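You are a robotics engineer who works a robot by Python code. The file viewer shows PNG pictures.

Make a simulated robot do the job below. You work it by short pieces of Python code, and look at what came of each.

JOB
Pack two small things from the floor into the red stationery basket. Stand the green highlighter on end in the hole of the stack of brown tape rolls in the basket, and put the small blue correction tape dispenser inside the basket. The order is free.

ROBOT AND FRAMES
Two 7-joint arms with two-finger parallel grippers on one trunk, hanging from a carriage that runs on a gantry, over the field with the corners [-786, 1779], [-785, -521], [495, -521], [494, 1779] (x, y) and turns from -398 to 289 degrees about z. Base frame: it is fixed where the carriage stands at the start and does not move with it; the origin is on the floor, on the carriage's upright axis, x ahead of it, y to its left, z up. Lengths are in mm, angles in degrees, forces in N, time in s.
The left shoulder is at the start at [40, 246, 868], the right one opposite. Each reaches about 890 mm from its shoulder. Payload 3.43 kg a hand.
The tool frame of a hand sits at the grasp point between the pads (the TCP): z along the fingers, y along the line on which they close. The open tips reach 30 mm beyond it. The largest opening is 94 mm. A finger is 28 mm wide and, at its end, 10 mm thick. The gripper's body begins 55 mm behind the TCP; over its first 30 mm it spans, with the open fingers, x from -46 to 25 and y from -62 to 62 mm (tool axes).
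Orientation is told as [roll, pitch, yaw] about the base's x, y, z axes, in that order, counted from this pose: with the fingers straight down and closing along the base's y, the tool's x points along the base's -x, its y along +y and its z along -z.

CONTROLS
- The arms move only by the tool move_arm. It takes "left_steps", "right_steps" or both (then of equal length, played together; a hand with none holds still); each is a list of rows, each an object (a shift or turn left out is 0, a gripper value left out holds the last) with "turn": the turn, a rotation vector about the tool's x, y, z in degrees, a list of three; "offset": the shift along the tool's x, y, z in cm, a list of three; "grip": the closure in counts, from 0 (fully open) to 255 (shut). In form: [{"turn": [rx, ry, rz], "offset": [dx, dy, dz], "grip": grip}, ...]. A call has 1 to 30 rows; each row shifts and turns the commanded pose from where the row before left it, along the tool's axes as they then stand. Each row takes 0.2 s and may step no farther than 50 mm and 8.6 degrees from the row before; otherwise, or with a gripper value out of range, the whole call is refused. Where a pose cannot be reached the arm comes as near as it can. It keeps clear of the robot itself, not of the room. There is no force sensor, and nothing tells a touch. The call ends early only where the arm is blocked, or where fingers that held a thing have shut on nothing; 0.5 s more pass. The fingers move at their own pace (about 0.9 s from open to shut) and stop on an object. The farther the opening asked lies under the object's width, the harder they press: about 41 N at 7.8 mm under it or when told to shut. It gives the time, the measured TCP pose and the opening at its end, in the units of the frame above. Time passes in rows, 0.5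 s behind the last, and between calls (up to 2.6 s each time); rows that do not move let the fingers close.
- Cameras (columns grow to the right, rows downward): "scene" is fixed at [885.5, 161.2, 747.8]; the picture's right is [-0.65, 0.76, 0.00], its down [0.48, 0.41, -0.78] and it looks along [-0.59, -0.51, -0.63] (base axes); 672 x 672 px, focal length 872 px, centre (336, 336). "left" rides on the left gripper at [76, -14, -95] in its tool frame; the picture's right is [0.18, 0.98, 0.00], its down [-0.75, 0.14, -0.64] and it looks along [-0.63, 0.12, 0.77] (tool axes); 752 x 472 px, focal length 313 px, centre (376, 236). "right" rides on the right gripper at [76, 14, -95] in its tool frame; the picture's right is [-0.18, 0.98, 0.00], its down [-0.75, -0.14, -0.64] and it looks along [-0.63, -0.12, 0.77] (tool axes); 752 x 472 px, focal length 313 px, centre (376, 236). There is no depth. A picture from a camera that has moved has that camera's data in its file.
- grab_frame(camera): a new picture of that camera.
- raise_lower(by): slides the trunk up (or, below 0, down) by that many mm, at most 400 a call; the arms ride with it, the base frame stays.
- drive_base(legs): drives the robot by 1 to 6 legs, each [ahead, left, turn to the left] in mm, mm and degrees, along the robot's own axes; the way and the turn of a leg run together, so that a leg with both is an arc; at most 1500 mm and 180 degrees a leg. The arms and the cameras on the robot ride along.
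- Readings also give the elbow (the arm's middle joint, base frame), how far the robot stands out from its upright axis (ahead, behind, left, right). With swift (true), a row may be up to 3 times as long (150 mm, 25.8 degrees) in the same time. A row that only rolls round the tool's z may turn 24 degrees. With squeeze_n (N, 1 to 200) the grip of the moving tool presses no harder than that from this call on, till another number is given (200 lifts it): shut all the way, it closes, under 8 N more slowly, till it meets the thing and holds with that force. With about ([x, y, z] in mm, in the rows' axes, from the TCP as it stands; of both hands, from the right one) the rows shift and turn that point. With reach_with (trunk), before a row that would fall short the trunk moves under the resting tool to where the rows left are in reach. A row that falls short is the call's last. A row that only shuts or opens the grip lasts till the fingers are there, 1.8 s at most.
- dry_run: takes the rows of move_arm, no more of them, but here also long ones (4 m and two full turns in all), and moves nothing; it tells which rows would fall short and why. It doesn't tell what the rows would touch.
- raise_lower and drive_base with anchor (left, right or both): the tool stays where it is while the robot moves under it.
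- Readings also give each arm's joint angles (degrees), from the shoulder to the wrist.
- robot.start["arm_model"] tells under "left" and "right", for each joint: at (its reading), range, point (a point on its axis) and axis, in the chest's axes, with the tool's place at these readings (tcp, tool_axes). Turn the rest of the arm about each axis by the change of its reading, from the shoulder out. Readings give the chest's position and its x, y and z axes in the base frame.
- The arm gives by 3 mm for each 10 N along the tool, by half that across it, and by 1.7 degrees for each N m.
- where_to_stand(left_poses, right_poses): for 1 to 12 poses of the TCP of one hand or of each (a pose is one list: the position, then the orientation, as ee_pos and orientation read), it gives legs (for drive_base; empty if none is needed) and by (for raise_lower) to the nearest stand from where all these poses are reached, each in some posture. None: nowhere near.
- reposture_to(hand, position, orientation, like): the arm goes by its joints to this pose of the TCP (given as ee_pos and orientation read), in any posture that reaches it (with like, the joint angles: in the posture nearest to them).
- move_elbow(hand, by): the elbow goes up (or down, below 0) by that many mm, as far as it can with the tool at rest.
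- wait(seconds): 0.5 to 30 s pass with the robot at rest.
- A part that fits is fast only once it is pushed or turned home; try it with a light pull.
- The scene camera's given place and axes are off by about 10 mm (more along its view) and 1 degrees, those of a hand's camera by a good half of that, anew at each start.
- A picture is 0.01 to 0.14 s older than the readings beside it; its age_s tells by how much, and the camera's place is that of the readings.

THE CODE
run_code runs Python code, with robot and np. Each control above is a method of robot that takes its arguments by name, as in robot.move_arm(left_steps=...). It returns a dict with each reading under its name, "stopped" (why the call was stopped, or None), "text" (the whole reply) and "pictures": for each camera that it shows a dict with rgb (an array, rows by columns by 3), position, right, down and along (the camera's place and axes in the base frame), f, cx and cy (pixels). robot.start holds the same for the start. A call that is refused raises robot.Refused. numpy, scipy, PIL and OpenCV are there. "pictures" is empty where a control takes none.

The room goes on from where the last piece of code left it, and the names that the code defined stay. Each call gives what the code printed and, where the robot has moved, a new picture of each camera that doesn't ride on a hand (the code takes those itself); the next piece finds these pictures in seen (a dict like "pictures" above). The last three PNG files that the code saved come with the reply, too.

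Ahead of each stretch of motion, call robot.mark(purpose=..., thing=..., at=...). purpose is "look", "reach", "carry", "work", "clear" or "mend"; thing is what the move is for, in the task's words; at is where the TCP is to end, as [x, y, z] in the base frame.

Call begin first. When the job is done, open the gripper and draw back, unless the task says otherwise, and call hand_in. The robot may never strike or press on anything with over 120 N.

Request:
begin()

```text
The code runs in /workdir/runs/start0.
t: 0.0
left_ee_pos: [319.3, -34.1, 309.7]
left_orientation: [0.0, 0.0, -0.1]
left_gripper_width: 94.1
left_joint angles: [0.5, -0.5, -48.0, 89.5, 14.6, -90.2, 33.4]
left_elbow: [62.7, 218.0, 528.7]
right_ee_pos: [291.1, -362.2, 363.9]
right_orientation: [-0.1, 0.0, 0.0]
right_gripper_width: 94.0
right_joint angles: [-5.5, 53.9, -17.1, 110.9, -82.5, -41.7, 111.9]
right_elbow: [50.2, -513.1, 662.8]
trunk travel left (down, up): [-21.0, 760.0]
robot x, y, heading: [1.7, -0.6, -0.1]
stands out: [372.0, 94.0, 316.0, 598.0]
chest position: [0.5, 0.7, 869.0]
chest axes: [[1.0, 0.0, 0.0], [0.0, 1.0, 0.0], [0.0, 0.0, 1.0]]
at 0 s; pictures: scene
```

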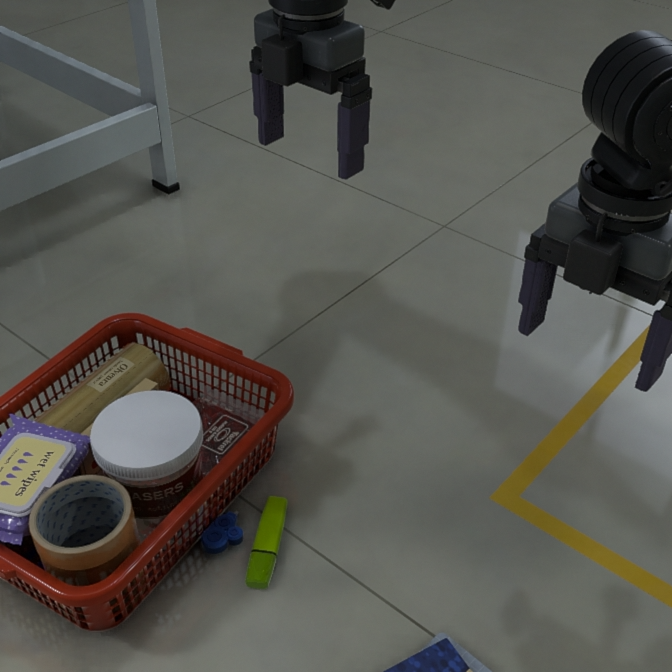

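```python
from PIL import Image
import json
print({k:v for k,v in robot.start.items() if k not in('pictures','text')})
P={}
for c in ['scene','left','right']:
    r=robot.grab_frame(camera=c)
    p=r['pictures'][c]; P[c]=p
    print(c,{k:v for k,v in p.items() if k!='rgb'})
Image.fromarray(P['left']['rgb']).save('l0.png')
Image.fromarray(P['right']['rgb']).save('r0.png')
Image.fromarray(P['scene']['rgb']).crop((0,290,340,650)).resize((1360,1440),Image.LANCZOS).save('s0.png')
```

```text
{'stopped': None, 't': 0.0, 'left_ee_pos': [319.3, -34.1, 309.7], 'left_orientation': [0.0, 0.0, -0.1], 'left_gripper_width': 94.1, 'left_joint angles': [0.5, -0.5, -48.0, 89.5, 14.6, -90.2, 33.4], 'left_elbow': [62.7, 218.0, 528.7], 'right_ee_pos': [291.1, -362.2, 363.9], 'right_orientation': [-0.1, 0.0, 0.0], 'right_gripper_width': 94.0, 'right_joint angles': [-5.5, 53.9, -17.1, 110.9, -82.5, -41.7, 111.9], 'right_elbow': [50.2, -513.1, 662.8], 'trunk travel left (down, up)': [-21.0, 760.0], 'robot x, y, heading': [1.7, -0.6, -0.1], 'stands out': [372.0, 94.0, 316.0, 598.0], 'chest position': [0.5, 0.7, 869.0], 'chest axes': [[1.0, 0.0, 0.0], [0.0, 1.0, 0.0], [0.0, 0.0, 1.0]], 'arm_model': {'left': {'at': [0.53, -0.5, -47.96, 89.5, 14.58, -90.24, 33.37], 'range': [[-66.0, 170.0], [-23.0, 147.0], [-147.0, 147.0], [2.0, 144.0], [-84.0, 84.0], [-115.0, 115.0], [-172.0, 172.0]], 'point': [[40.0, 173.2, 0.0], [40.0, 246.2, 0.0], [40.9, 245.3, -101.6], [64.1, 220.0, -338.4], [253.7, 9.7, -368.5], [319.0, -33.3, -368.2], [319.0, -33.3, -423.2]], 'axis': [[0.0, -1.0, 0.0], [1.0, 0.0, 0.0093], [-0.0093, 0.0088, 0.9999], [-0.7427, -0.6696, -0.0011], [-0.0035, 0.0023, 1.0], [-0.5502, -0.835, 0.0], [0.0001, 0.0, 1.0]], 'slides': [False, False, False, False, False, False, False], 'tcp': [319.0, -33.3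, -558.2], 'tool_axes': [[-1.0, 0.0001, 0.0001], [0.0001, 1.0, 0.0], [-0.0001, 0.0, -1.0]]}, 'right': {'at': [-5.53, 53.95, -17.07, 110.91, -82.51, -41.71, 111.86], 'range': [[-66.0, 170.0], [-23.0, 147.0], [-147.0, 147.0], [2.0, 144.0], [-84.0, 84.0], [-115.0, 115.0], [-172.0, 172.0]], 'point': [[40.0, -173.2, 0.0], [40.0, -246.2, 0.0], [34.2, -328.4, -59.5], [49.8, -514.7, -208.7], [309.8, -409.0, -257.1], [290.4, -360.8, -315.6], [290.4, -360.9, -370.6]], 'axis': [[0.0, -1.0, 0.0], [-0.9953, 0.0, 0.0964], [-0.0567, -0.8085, -0.5858], [0.3667, -0.5626, 0.7409], [0.2785, -0.6935, -0.6644], [0.9279, 0.3728, -0.0002], [0.0003, -0.0013, -1.0]], 'slides': [False, False, False, False, False, False, False], 'tcp': [290.4, -361.1, -505.6], 'tool_axes': [[-1.0, -0.0005, -0.0003], [-0.0005, 1.0, -0.0013], [0.0003, -0.0013, -1.0]]}}}
scene {'position': array([885.5, 161.2, 747.8]), 'right': array([-0.6531,  0.7573,  0.    ]), 'down': array([ 0.4771,  0.4115, -0.7766]), 'along': array([-0.5881, -0.5071, -0.6301]), 'f': 871.5, 'cx': 336.0, 'cy': 336.0, 'age_s': 0.071}
left {'position': array([242.7, -47.9, 403.8]), 'right': array([-1.826e-01,  9.832e-01,  1.000e-04]), 'down': array([0.7532, 0.1398, 0.6429]), 'along': array([ 0.6321,  0.1174, -0.7659]), 'f': 312.8, 'cx': 376.0, 'cy': 236.0, 'age_s': 0.025}
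right {'position': array([ 214.6, -345.8,  458.3]), 'right': array([ 1.834e-01,  9.830e-01, -8.000e-04]), 'down': array([ 0.753 , -0.1399,  0.643 ]), 'along': array([ 0.6319, -0.1185, -0.7659]), 'f': 312.8, 'cx': 376.0, 'cy': 236.0, 'age_s': 0.024}
at 0 s; pictures: l0.png, r0.png, s0.png
```

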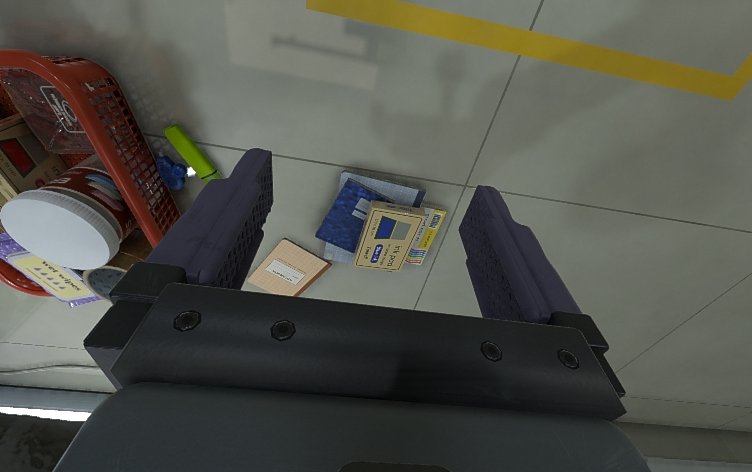

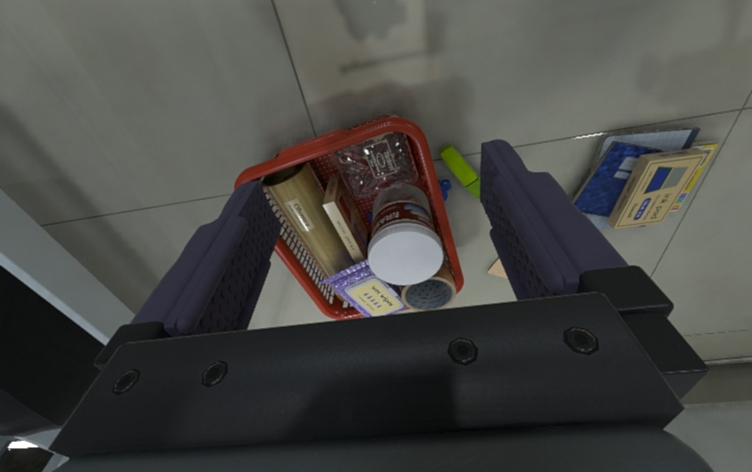

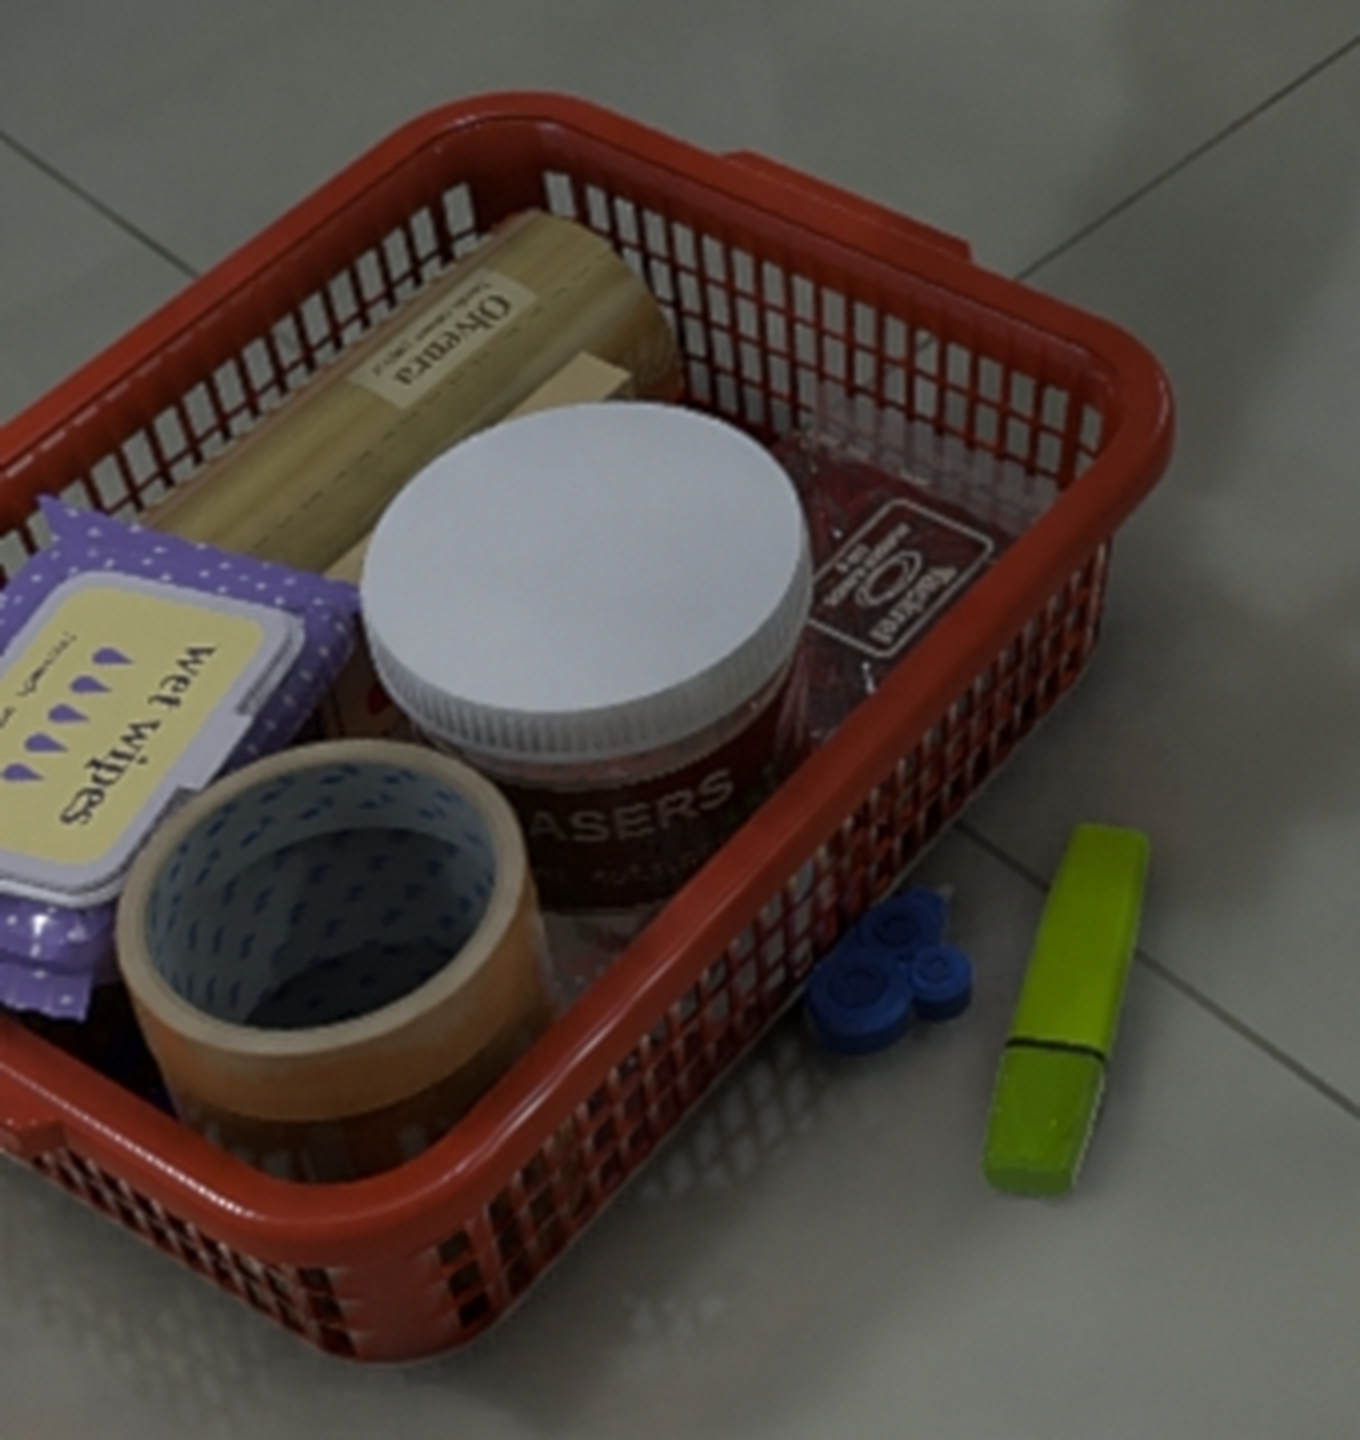

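```python
def ray(p,u,v):
    d=p['along']+p['right']*(u-p['cx'])/p['f']+p['down']*(v-p['cy'])/p['f']
    return np.array(p['position'],float),d/np.linalg.norm(d)
def onz(p,u,v,z=0):
    o,d=ray(p,u,v); return o+d*(z-o[2])/d[2]
def proj(p,X):
    d=np.array(X,float)-p['position']; z=d@p['along']
    return np.array([p['cx']+p['f']*(d@p['right'])/z,p['cy']+p['f']*(d@p['down'])/z])
def tri(*obs):
    A=np.zeros((3,3));b=np.zeros(3)
    for p,u,v in obs:
        o,d=ray(p,u,v);M=np.eye(3)-np.outer(d,d);A+=M;b+=M@o
    X=np.linalg.solve(A,b)
    return X.round(1),[ (proj(p,X)-[u,v]).round(1) for p,u,v in obs]
from PIL import ImageDraw
def crop(p,box,s,name,gain=1.0,grid=20,pts=None):
    a=p['rgb'].astype(float)/255
    a=(np.clip(a,0,1)**(1/gain)*255).astype(np.uint8)
    im=Image.fromarray(a).crop(box).resize(((box[2]-box[0])*s,(box[3]-box[1])*s),Image.BICUBIC)
    d=ImageDraw.Draw(im)
    if grid:
        for u in range((box[0]//grid+1)*grid,box[2],grid):
            x=(u-box[0])*s; d.line([(x,0),(x,8)],fill='yellow'); d.text((x+2,8),str(u),fill='yellow')
            for v in range((box[1]//grid+1)*grid,box[3],grid):
                y=(v-box[1])*s; d.ellipse([x-1,y-1,x+1,y+1],fill='cyan')
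        for v in range((box[1]//grid+1)*grid,box[3],grid):
            y=(v-box[1])*s; d.line([(0,y),(8,y)],fill='yellow'); d.text((10,y-4),str(v),fill='yellow')
    if pts is not None:
        for X in pts:
            u,v=proj(p,X); x=(u-box[0])*s;y=(v-box[1])*s
            d.ellipse([x-2,y-2,x+2,y+2],fill='magenta')
    im.save(name)
crop(P['left'],(0,30,300,330),4,'l0.png',1.4)
crop(P['right'],(220,100,520,340),5,'r0.png',1.4)
crop(P['scene'],(180,480,310,600),10,'s0.png',1.5,10)
S=P['scene']
for n,uv in dict(hl_end=(278,498),hl_cap=(257,585),disp_big=(213,537),disp_r=(235,532),disp_top=(224,521)).items():
    print(n,onz(S,*uv,12).round(1))
```

```text
hl_end [ 452.3 -295.8   12. ]
hl_cap [ 546.5 -234.5   12. ]
disp_big [ 534.6 -310.8   12. ]
disp_r [ 515.1 -298.1   12. ]
disp_top [ 512.6 -317.4   12. ]
at 0 s; pictures: l0.png, r0.png, s0.png
```

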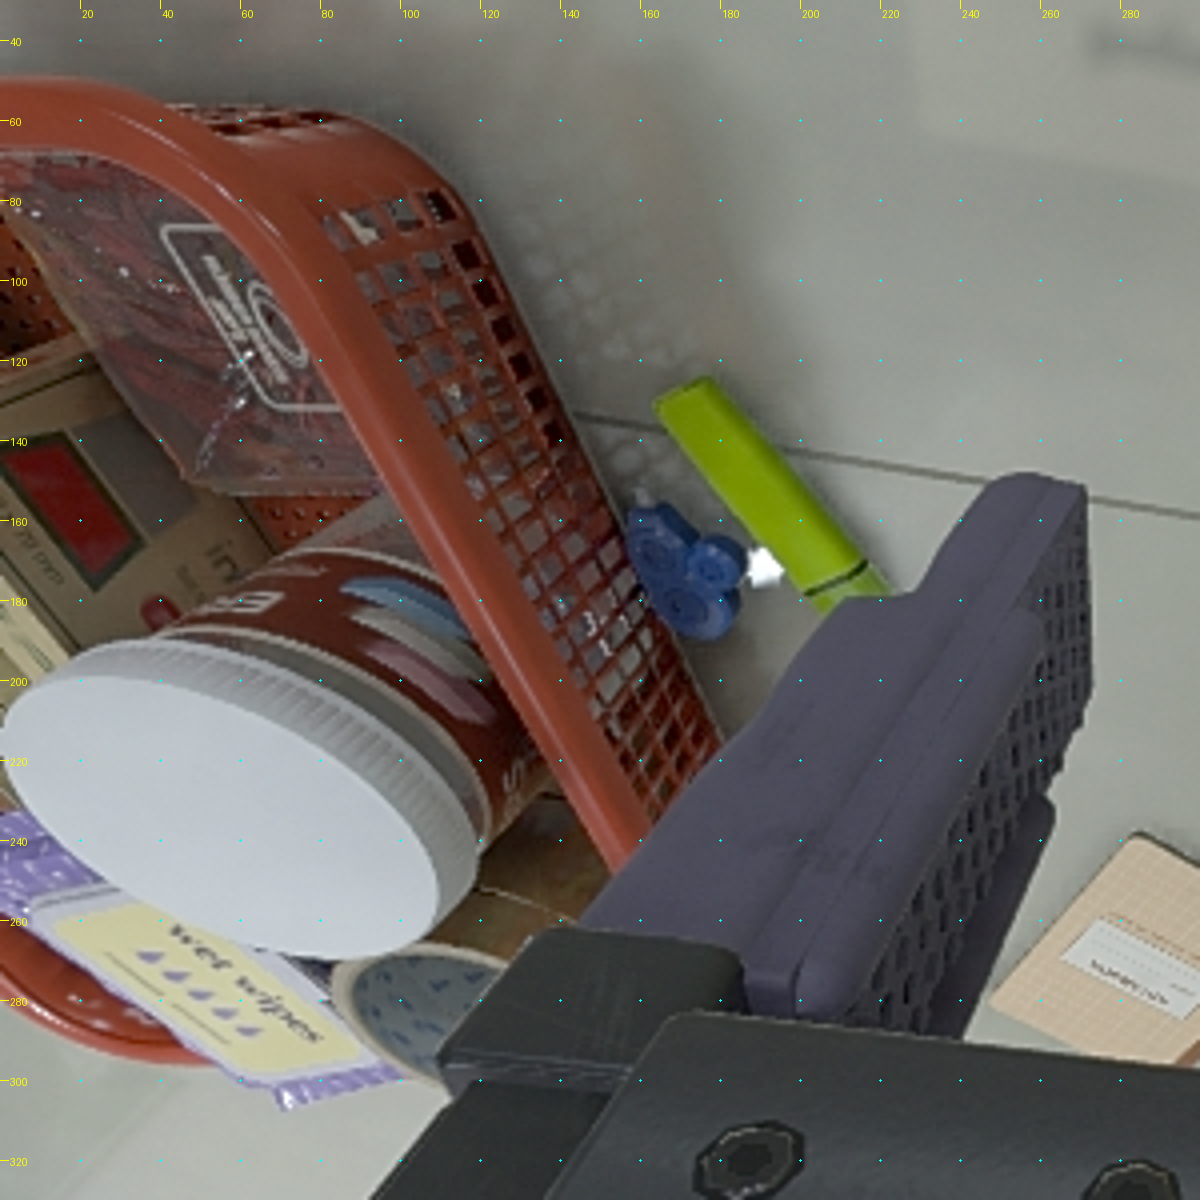

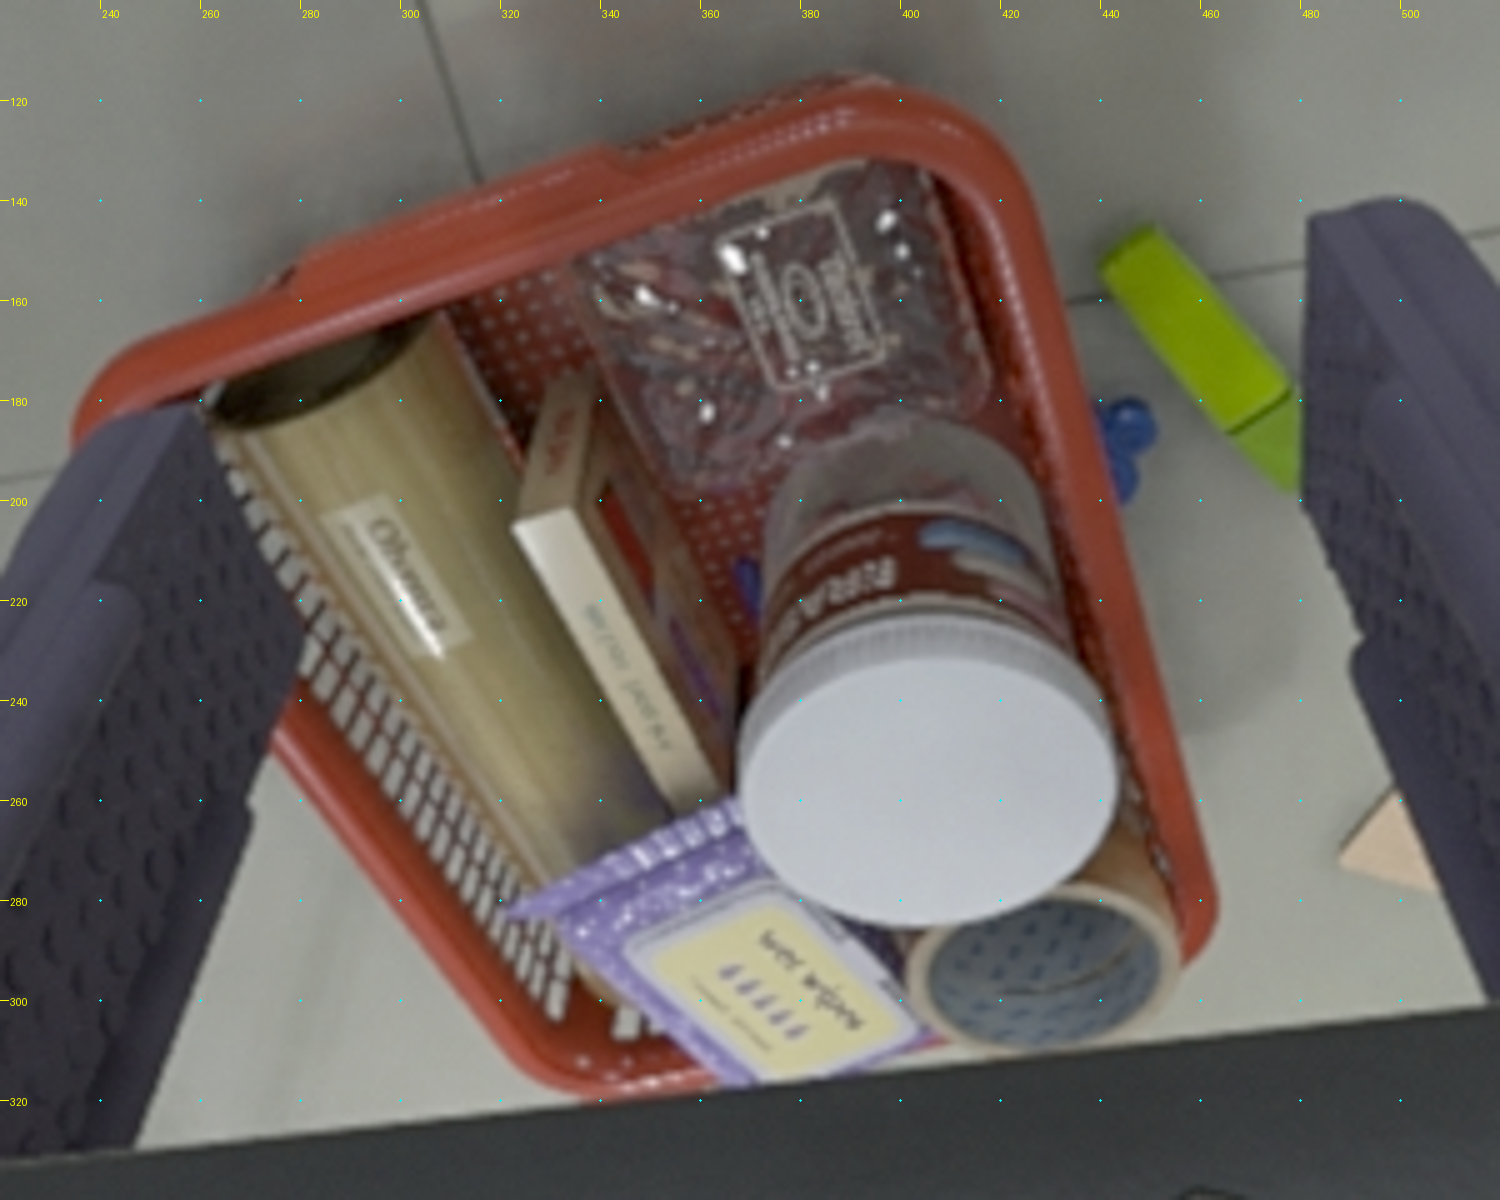

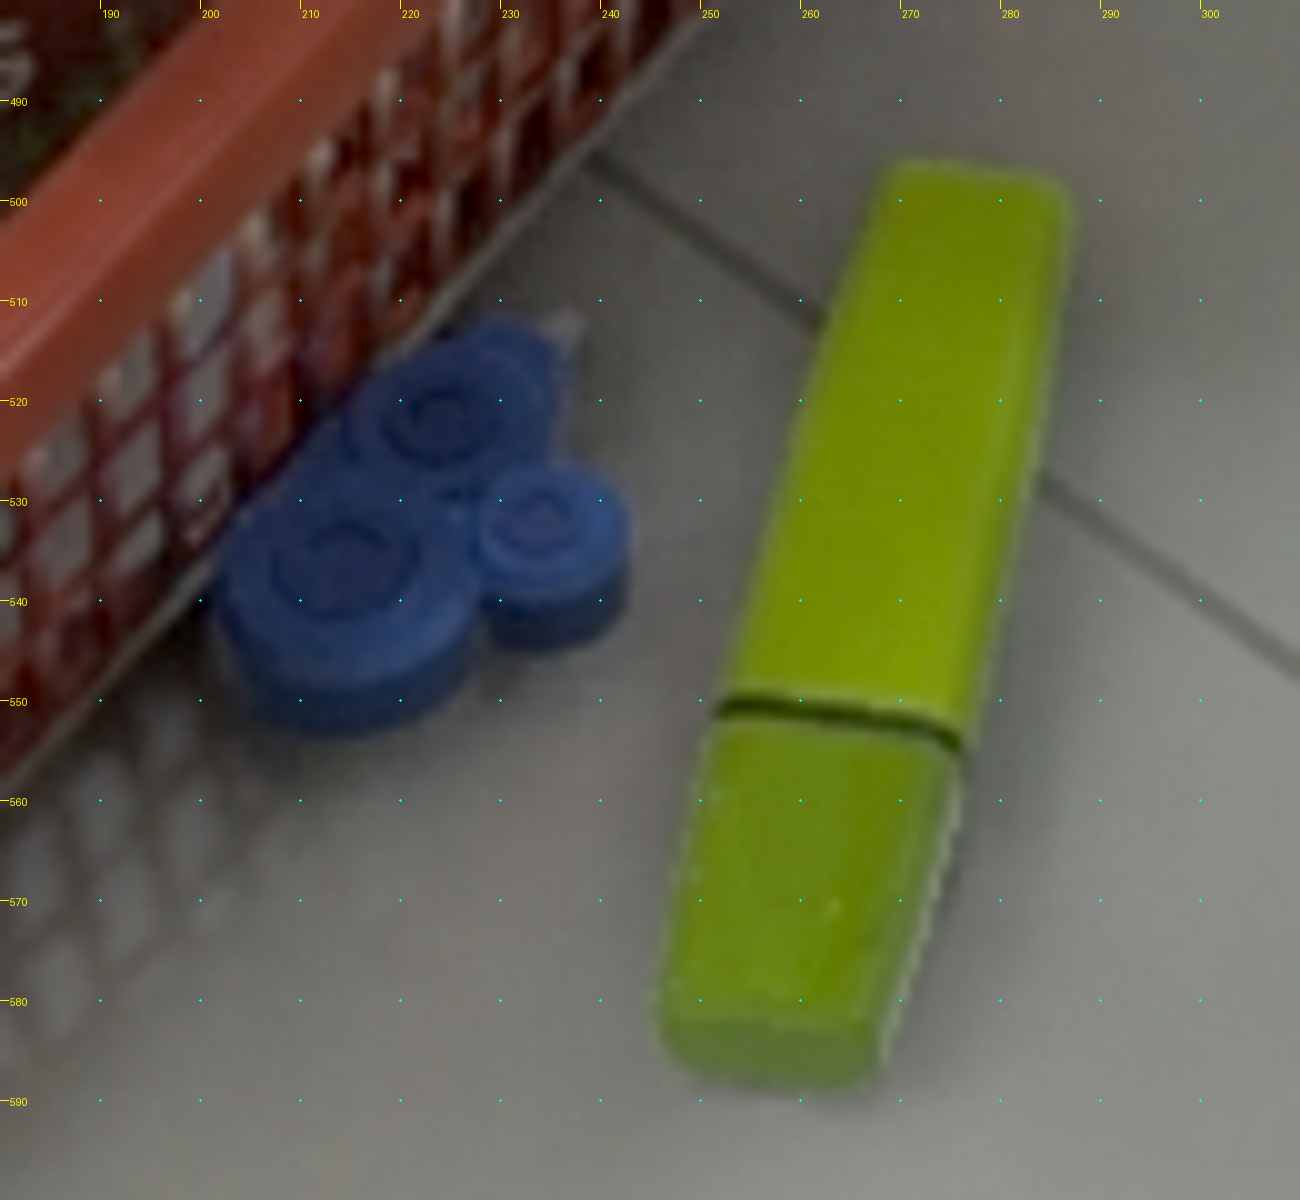

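```python
L=P['left'];R=P['right']
print('hl end',tri((S,278,497.5),(L,171,128.5),(R,446,150)))
print('hl band',tri((S,264.5,551.5),(L,209.5,175),(R,472,182.5)))
print('small wheel',tri((S,234.3,532.3),(L,179,171),(R,446.5,186)))
print('big wheel',tri((S,214.5,537),(L,170,182.5)))
print('lid',tri((S,146.5,429.5),(L,57,235),(R,405.5,258)))
print('tape',tri((S,81,513.5),(R,428.5,293.5)))
print('yellow',onz(S,492,497),onz(L,307,8),onz(L,735,100))
crop(S,(230,0,672,420),3,'s0.png',1.5,20,pts=[[319.3,-34.1+s*47,309.7-30] for s in(1,-1)]+[[291.1,-362.2+s*47,363.9-30] for s in(1,-1)])
crop(S,(0,300,320,640),4,'s1.png',1.5,20)
crop(L,(220,130,480,310),5,'l0.png',1.2,20)
```

```text
hl end (array([ 444.2, -286.2,    4.8]), [array([11.8,  5. ]), array([-4.4,  0.9]), array([-4.9,  4.1])])
hl band (array([ 506.5, -246.5,    6.8]), [array([12.,  5.]), array([-3.7,  2.1]), array([-4.6,  2.6])])
small wheel (array([ 508.5, -288.6,    4.4]), [array([12.1,  5.2]), array([-3.2,  1.7]), array([-4.8,  3.3])])
big wheel (array([ 530.6, -308.6,    2.6]), [array([3.6, 4.4]), array([-4.7,  0.6])])
lid (array([ 541.2, -370.4,  127.8]), [array([10. ,  5.9]), array([-2.,  3.]), array([-5.2,  2.9])])
tape (array([ 644.1, -342.2,  118.8]), [array([9.5, 5. ]), array([-3.9,  4.1])])
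yellow [ 289.18134307 -124.47780847    0.        ] [ 283.05335408 -113.7697346     0.        ] [2.79418416e+02 4.09876378e+02 5.68434189e-14]
at 0 s; pictures: s0.png, s1.png, l0.png
```

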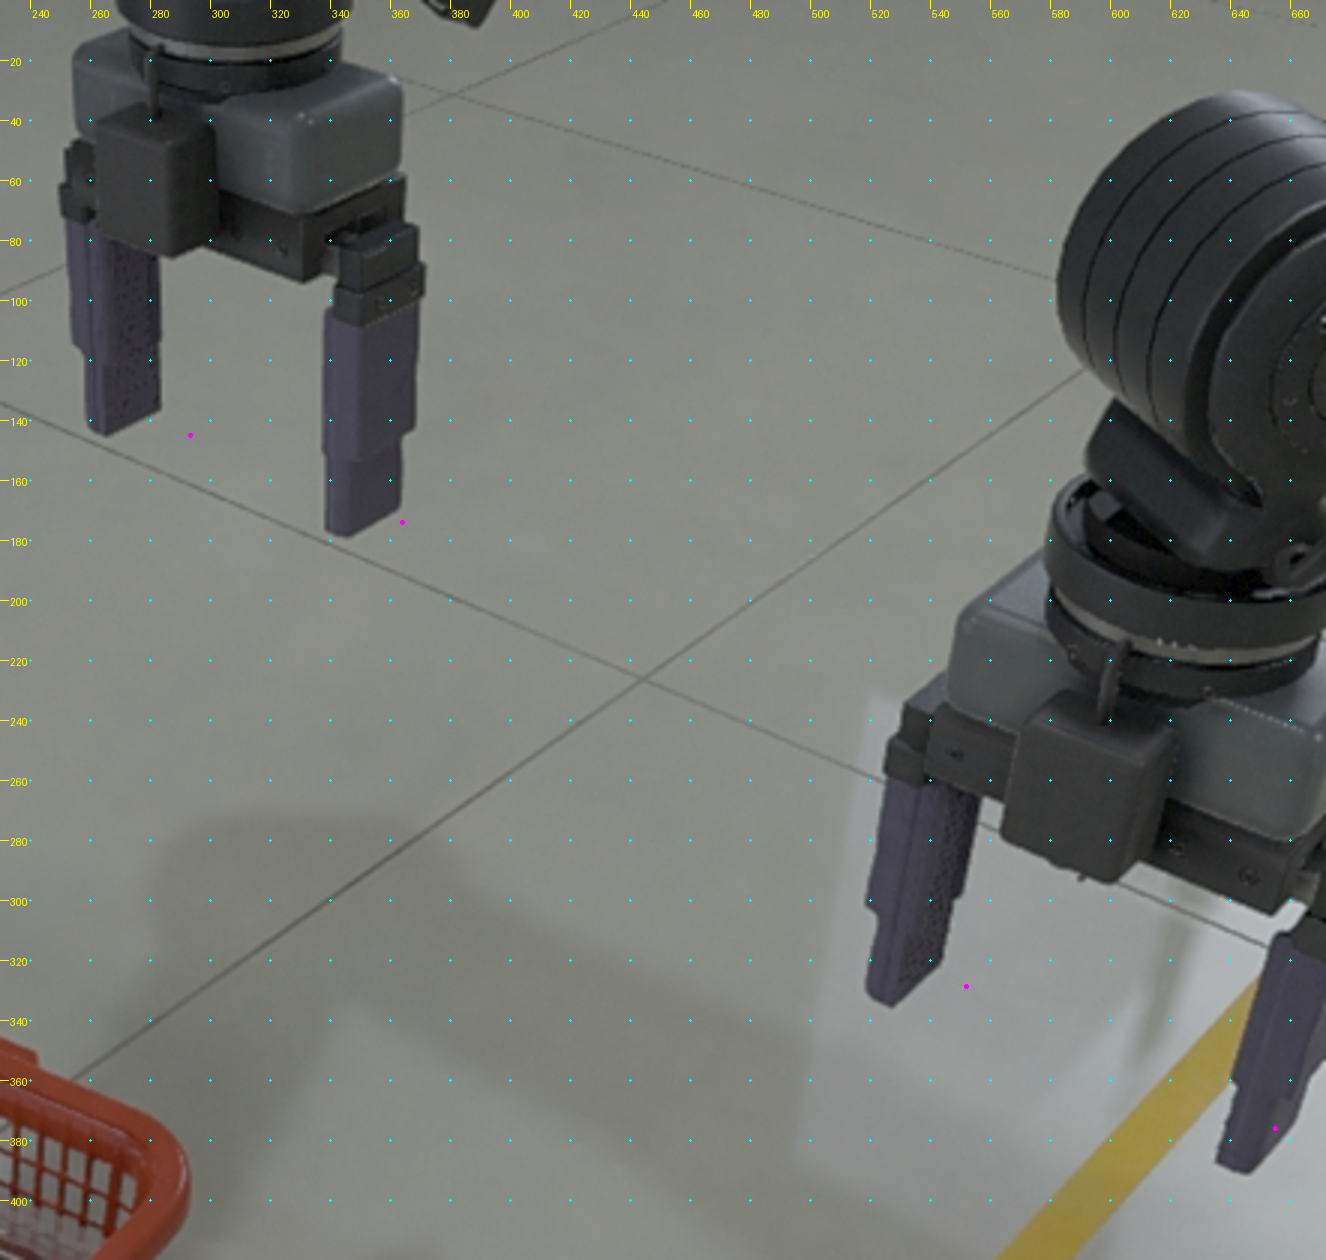

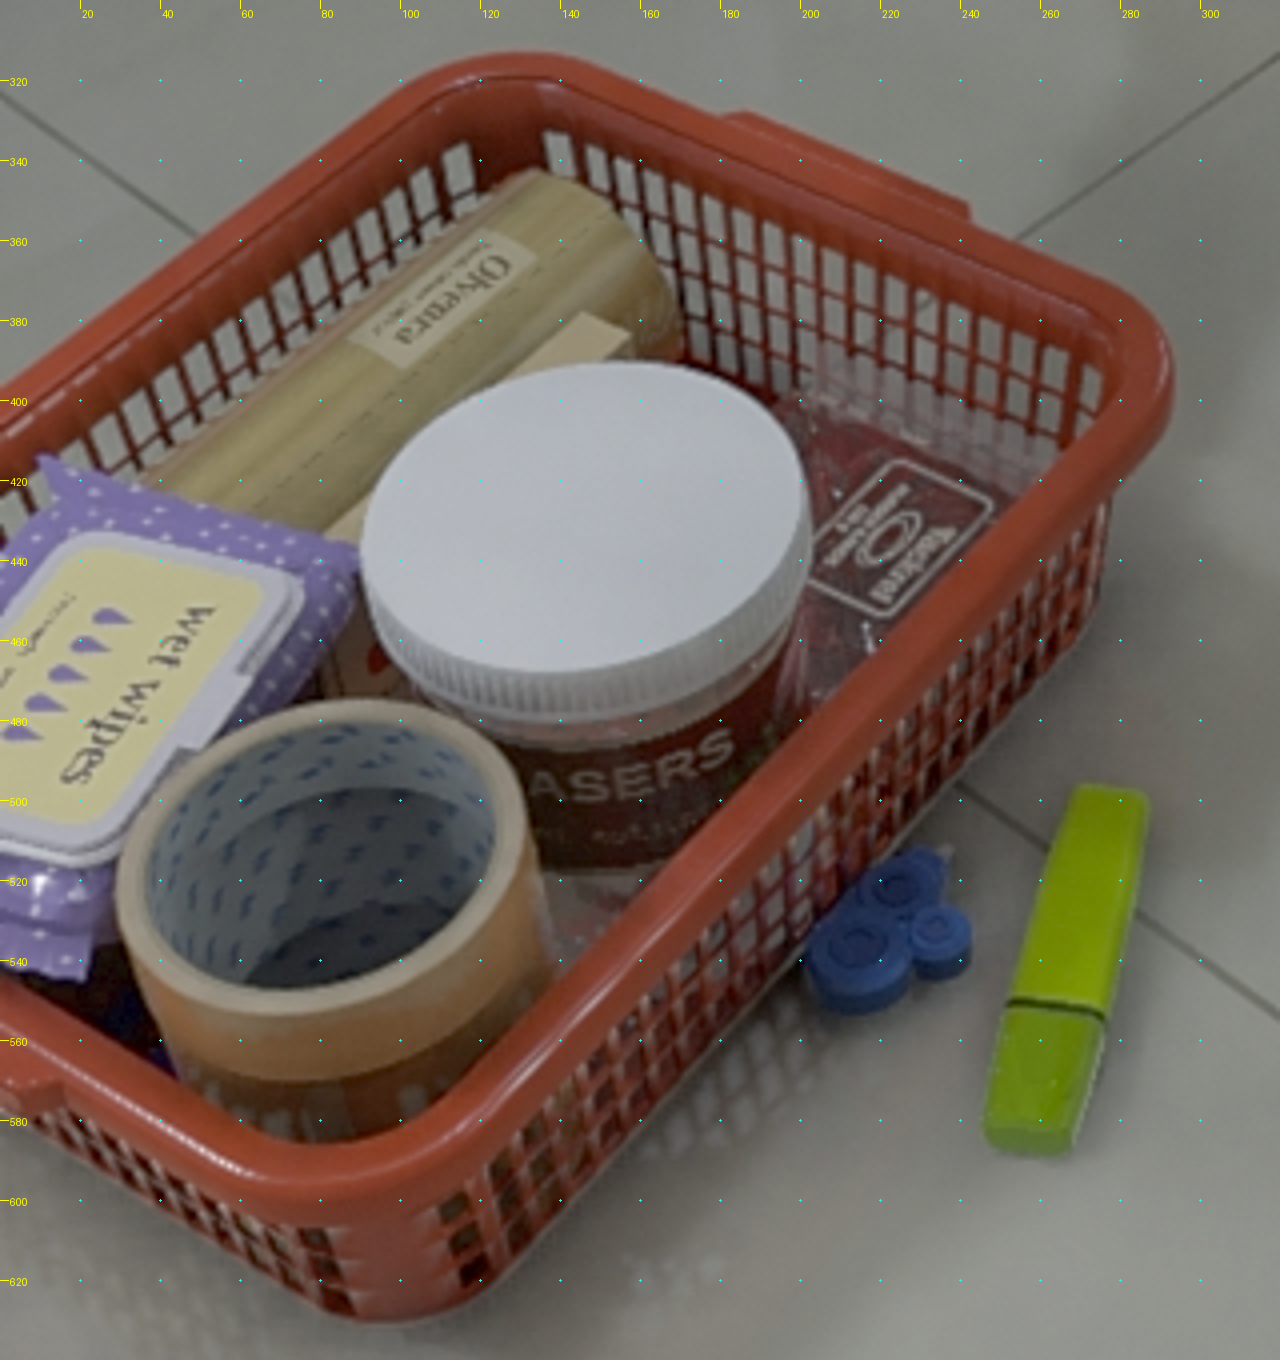

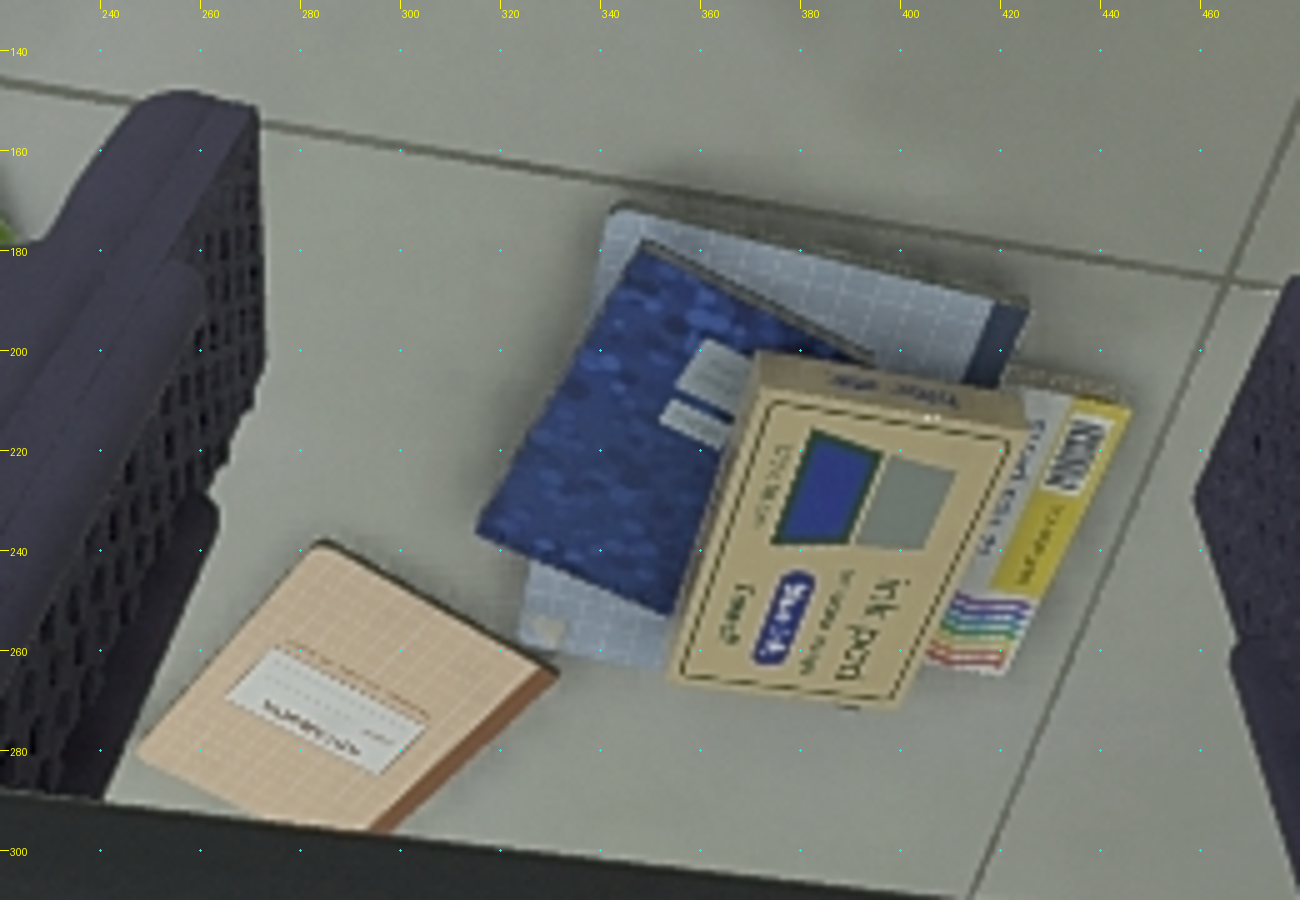

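```python
from scipy.spatial.transform import Rotation as Rot
R0=np.diag([-1.,1,-1])
def ori2R(o): return Rot.from_euler('xyz',o,degrees=True).as_matrix()@R0
def R2ori(Rm): return Rot.from_matrix(Rm@R0.T).as_euler('xyz',degrees=True)
st=robot.start
def tips(h,rd):
    Rm=ori2R(rd[h+'_orientation']);p=np.array(rd[h+'_ee_pos']);w=rd[h+'_gripper_width']/2
    return [p+Rm@[x,y,30] for y in(-w,w) for x in(14,-14)]
for h in('left','right'):
    print([proj(P[h],X).round(1) for X in tips(h,st)])
crop(L,(220,130,520,300),5,'l0.png',1.4,20,pts=tips('left',st))
crop(R,(220,120,540,290),5,'r0.png',1.4,20,pts=tips('right',st))
crop(R,(470,70,752,290),5,'r1.png',1.2,20)
```

```text
[array([270.4, 146.6]), array([272.1, 201.7]), array([482.7, 182.9]), array([460.8, 230.2])]
[array([264.3, 183.2]), array([286.7, 230.3]), array([475.1, 147.2]), array([474.2, 202. ])]
at 0 s; pictures: l0.png, r0.png, r1.png
```

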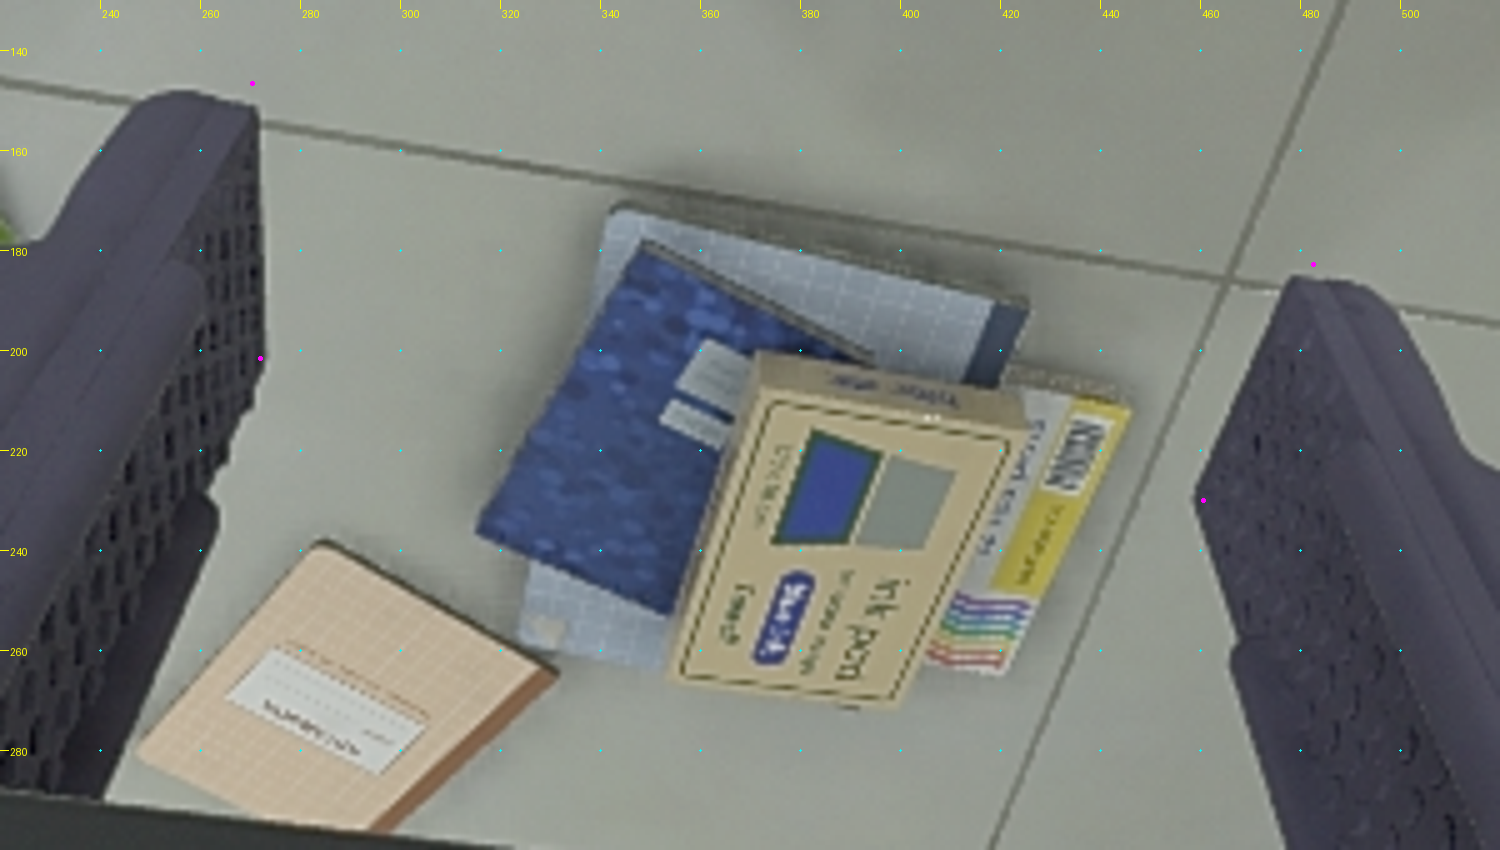

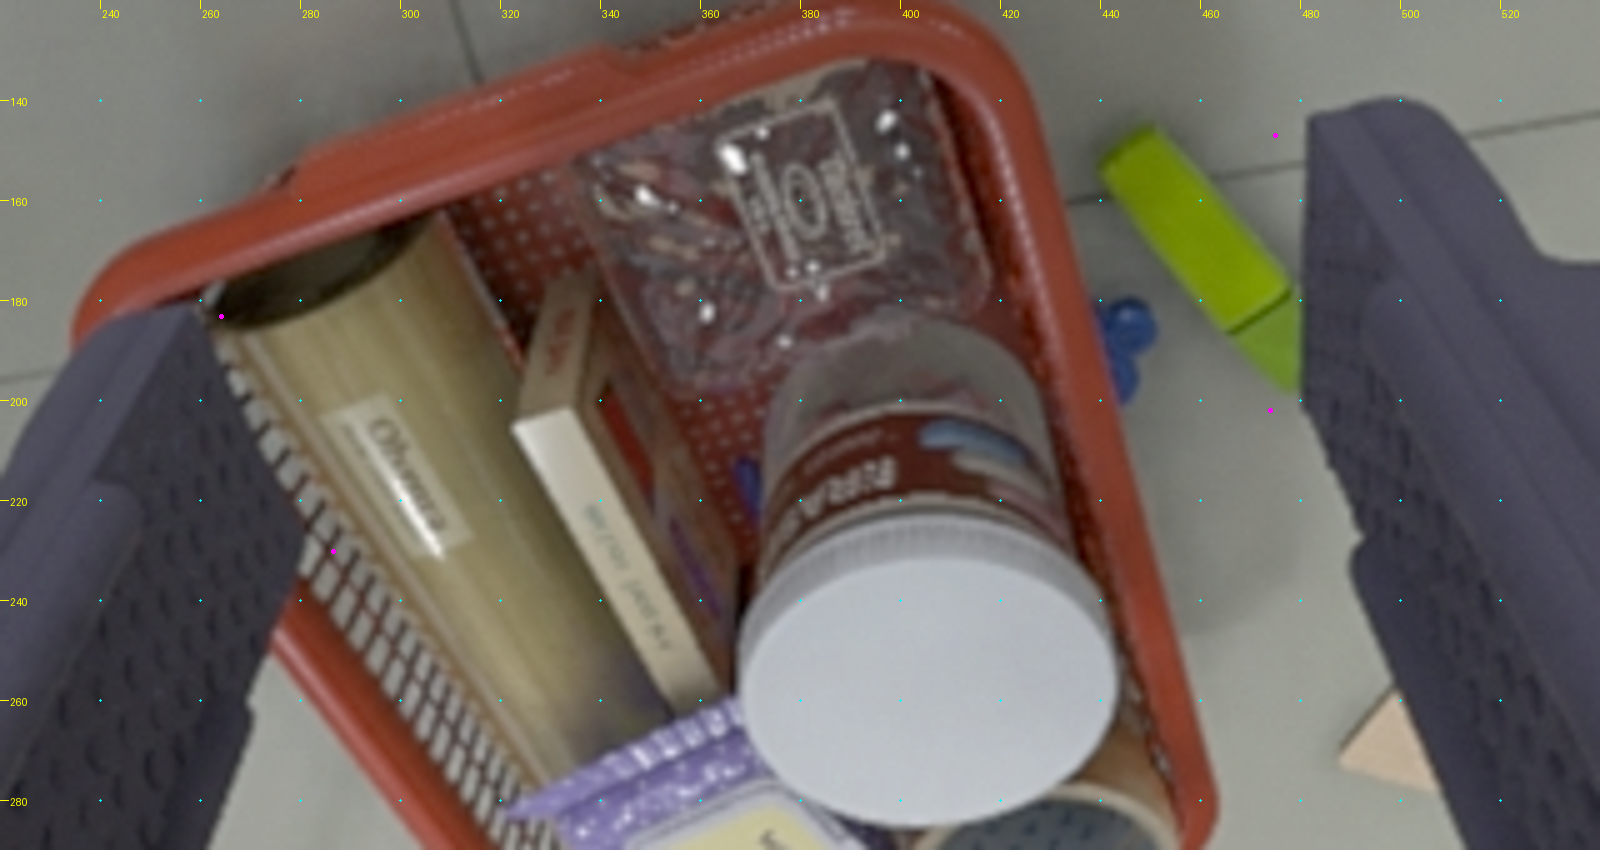

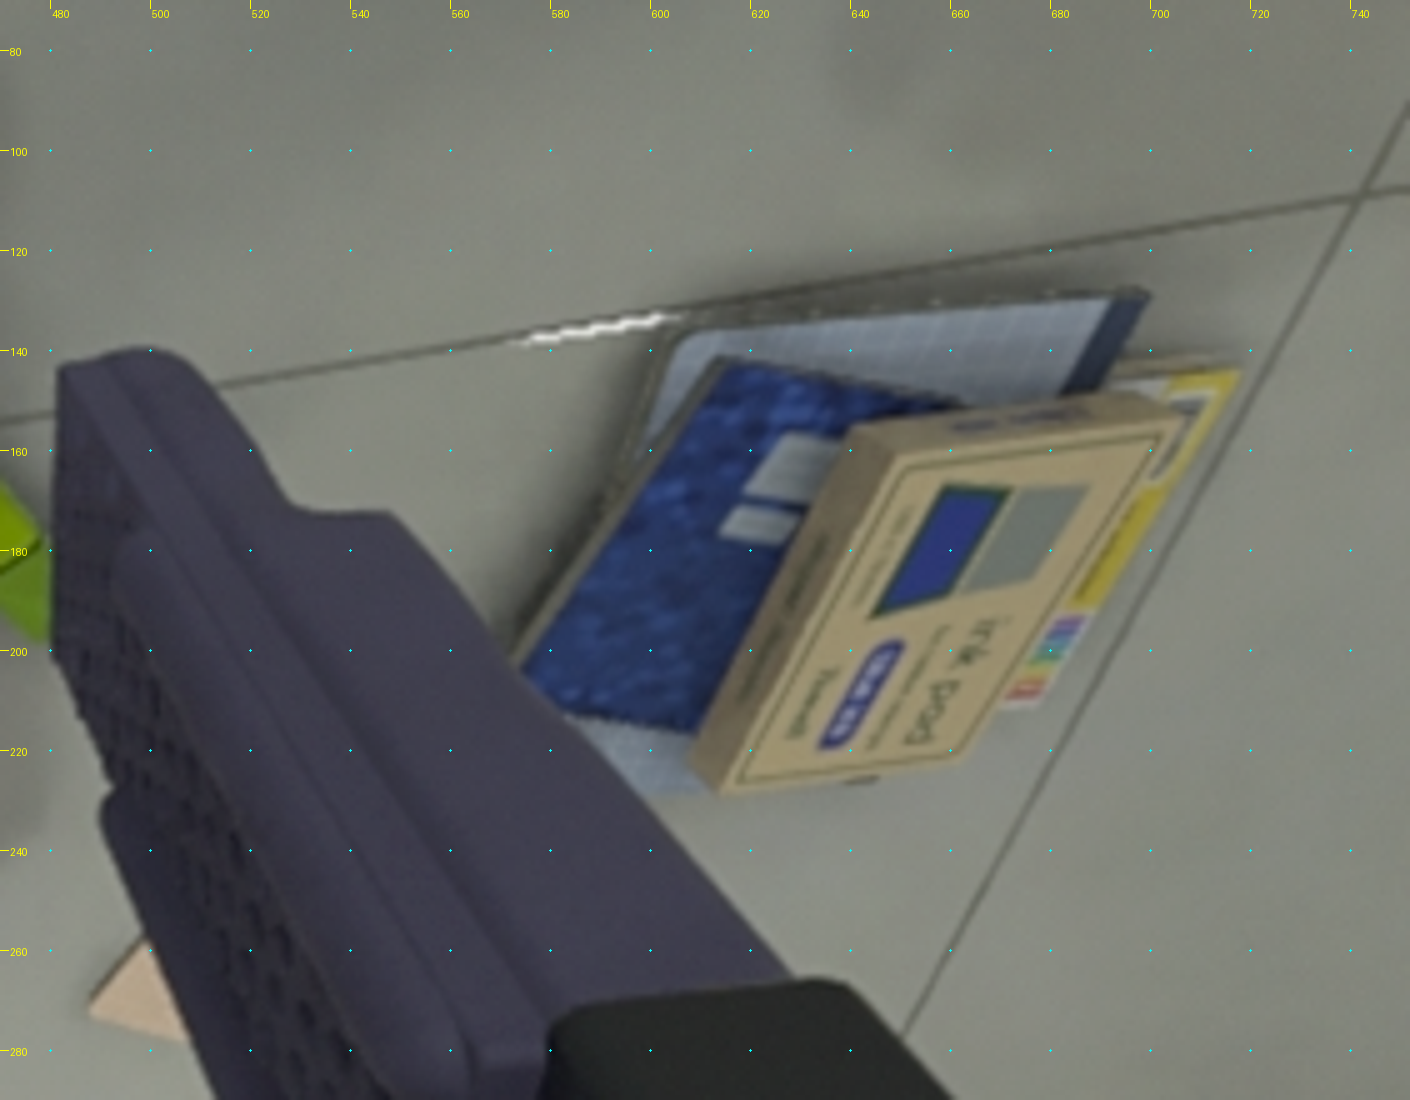

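```python
crop(S,(360,460,672,672),4,'s0.png',1.4,20)
crop(L,(280,0,580,120),5,'l1.png',1.2,20)
```

```text
at 0 s; pictures: s0.png, l1.png
```

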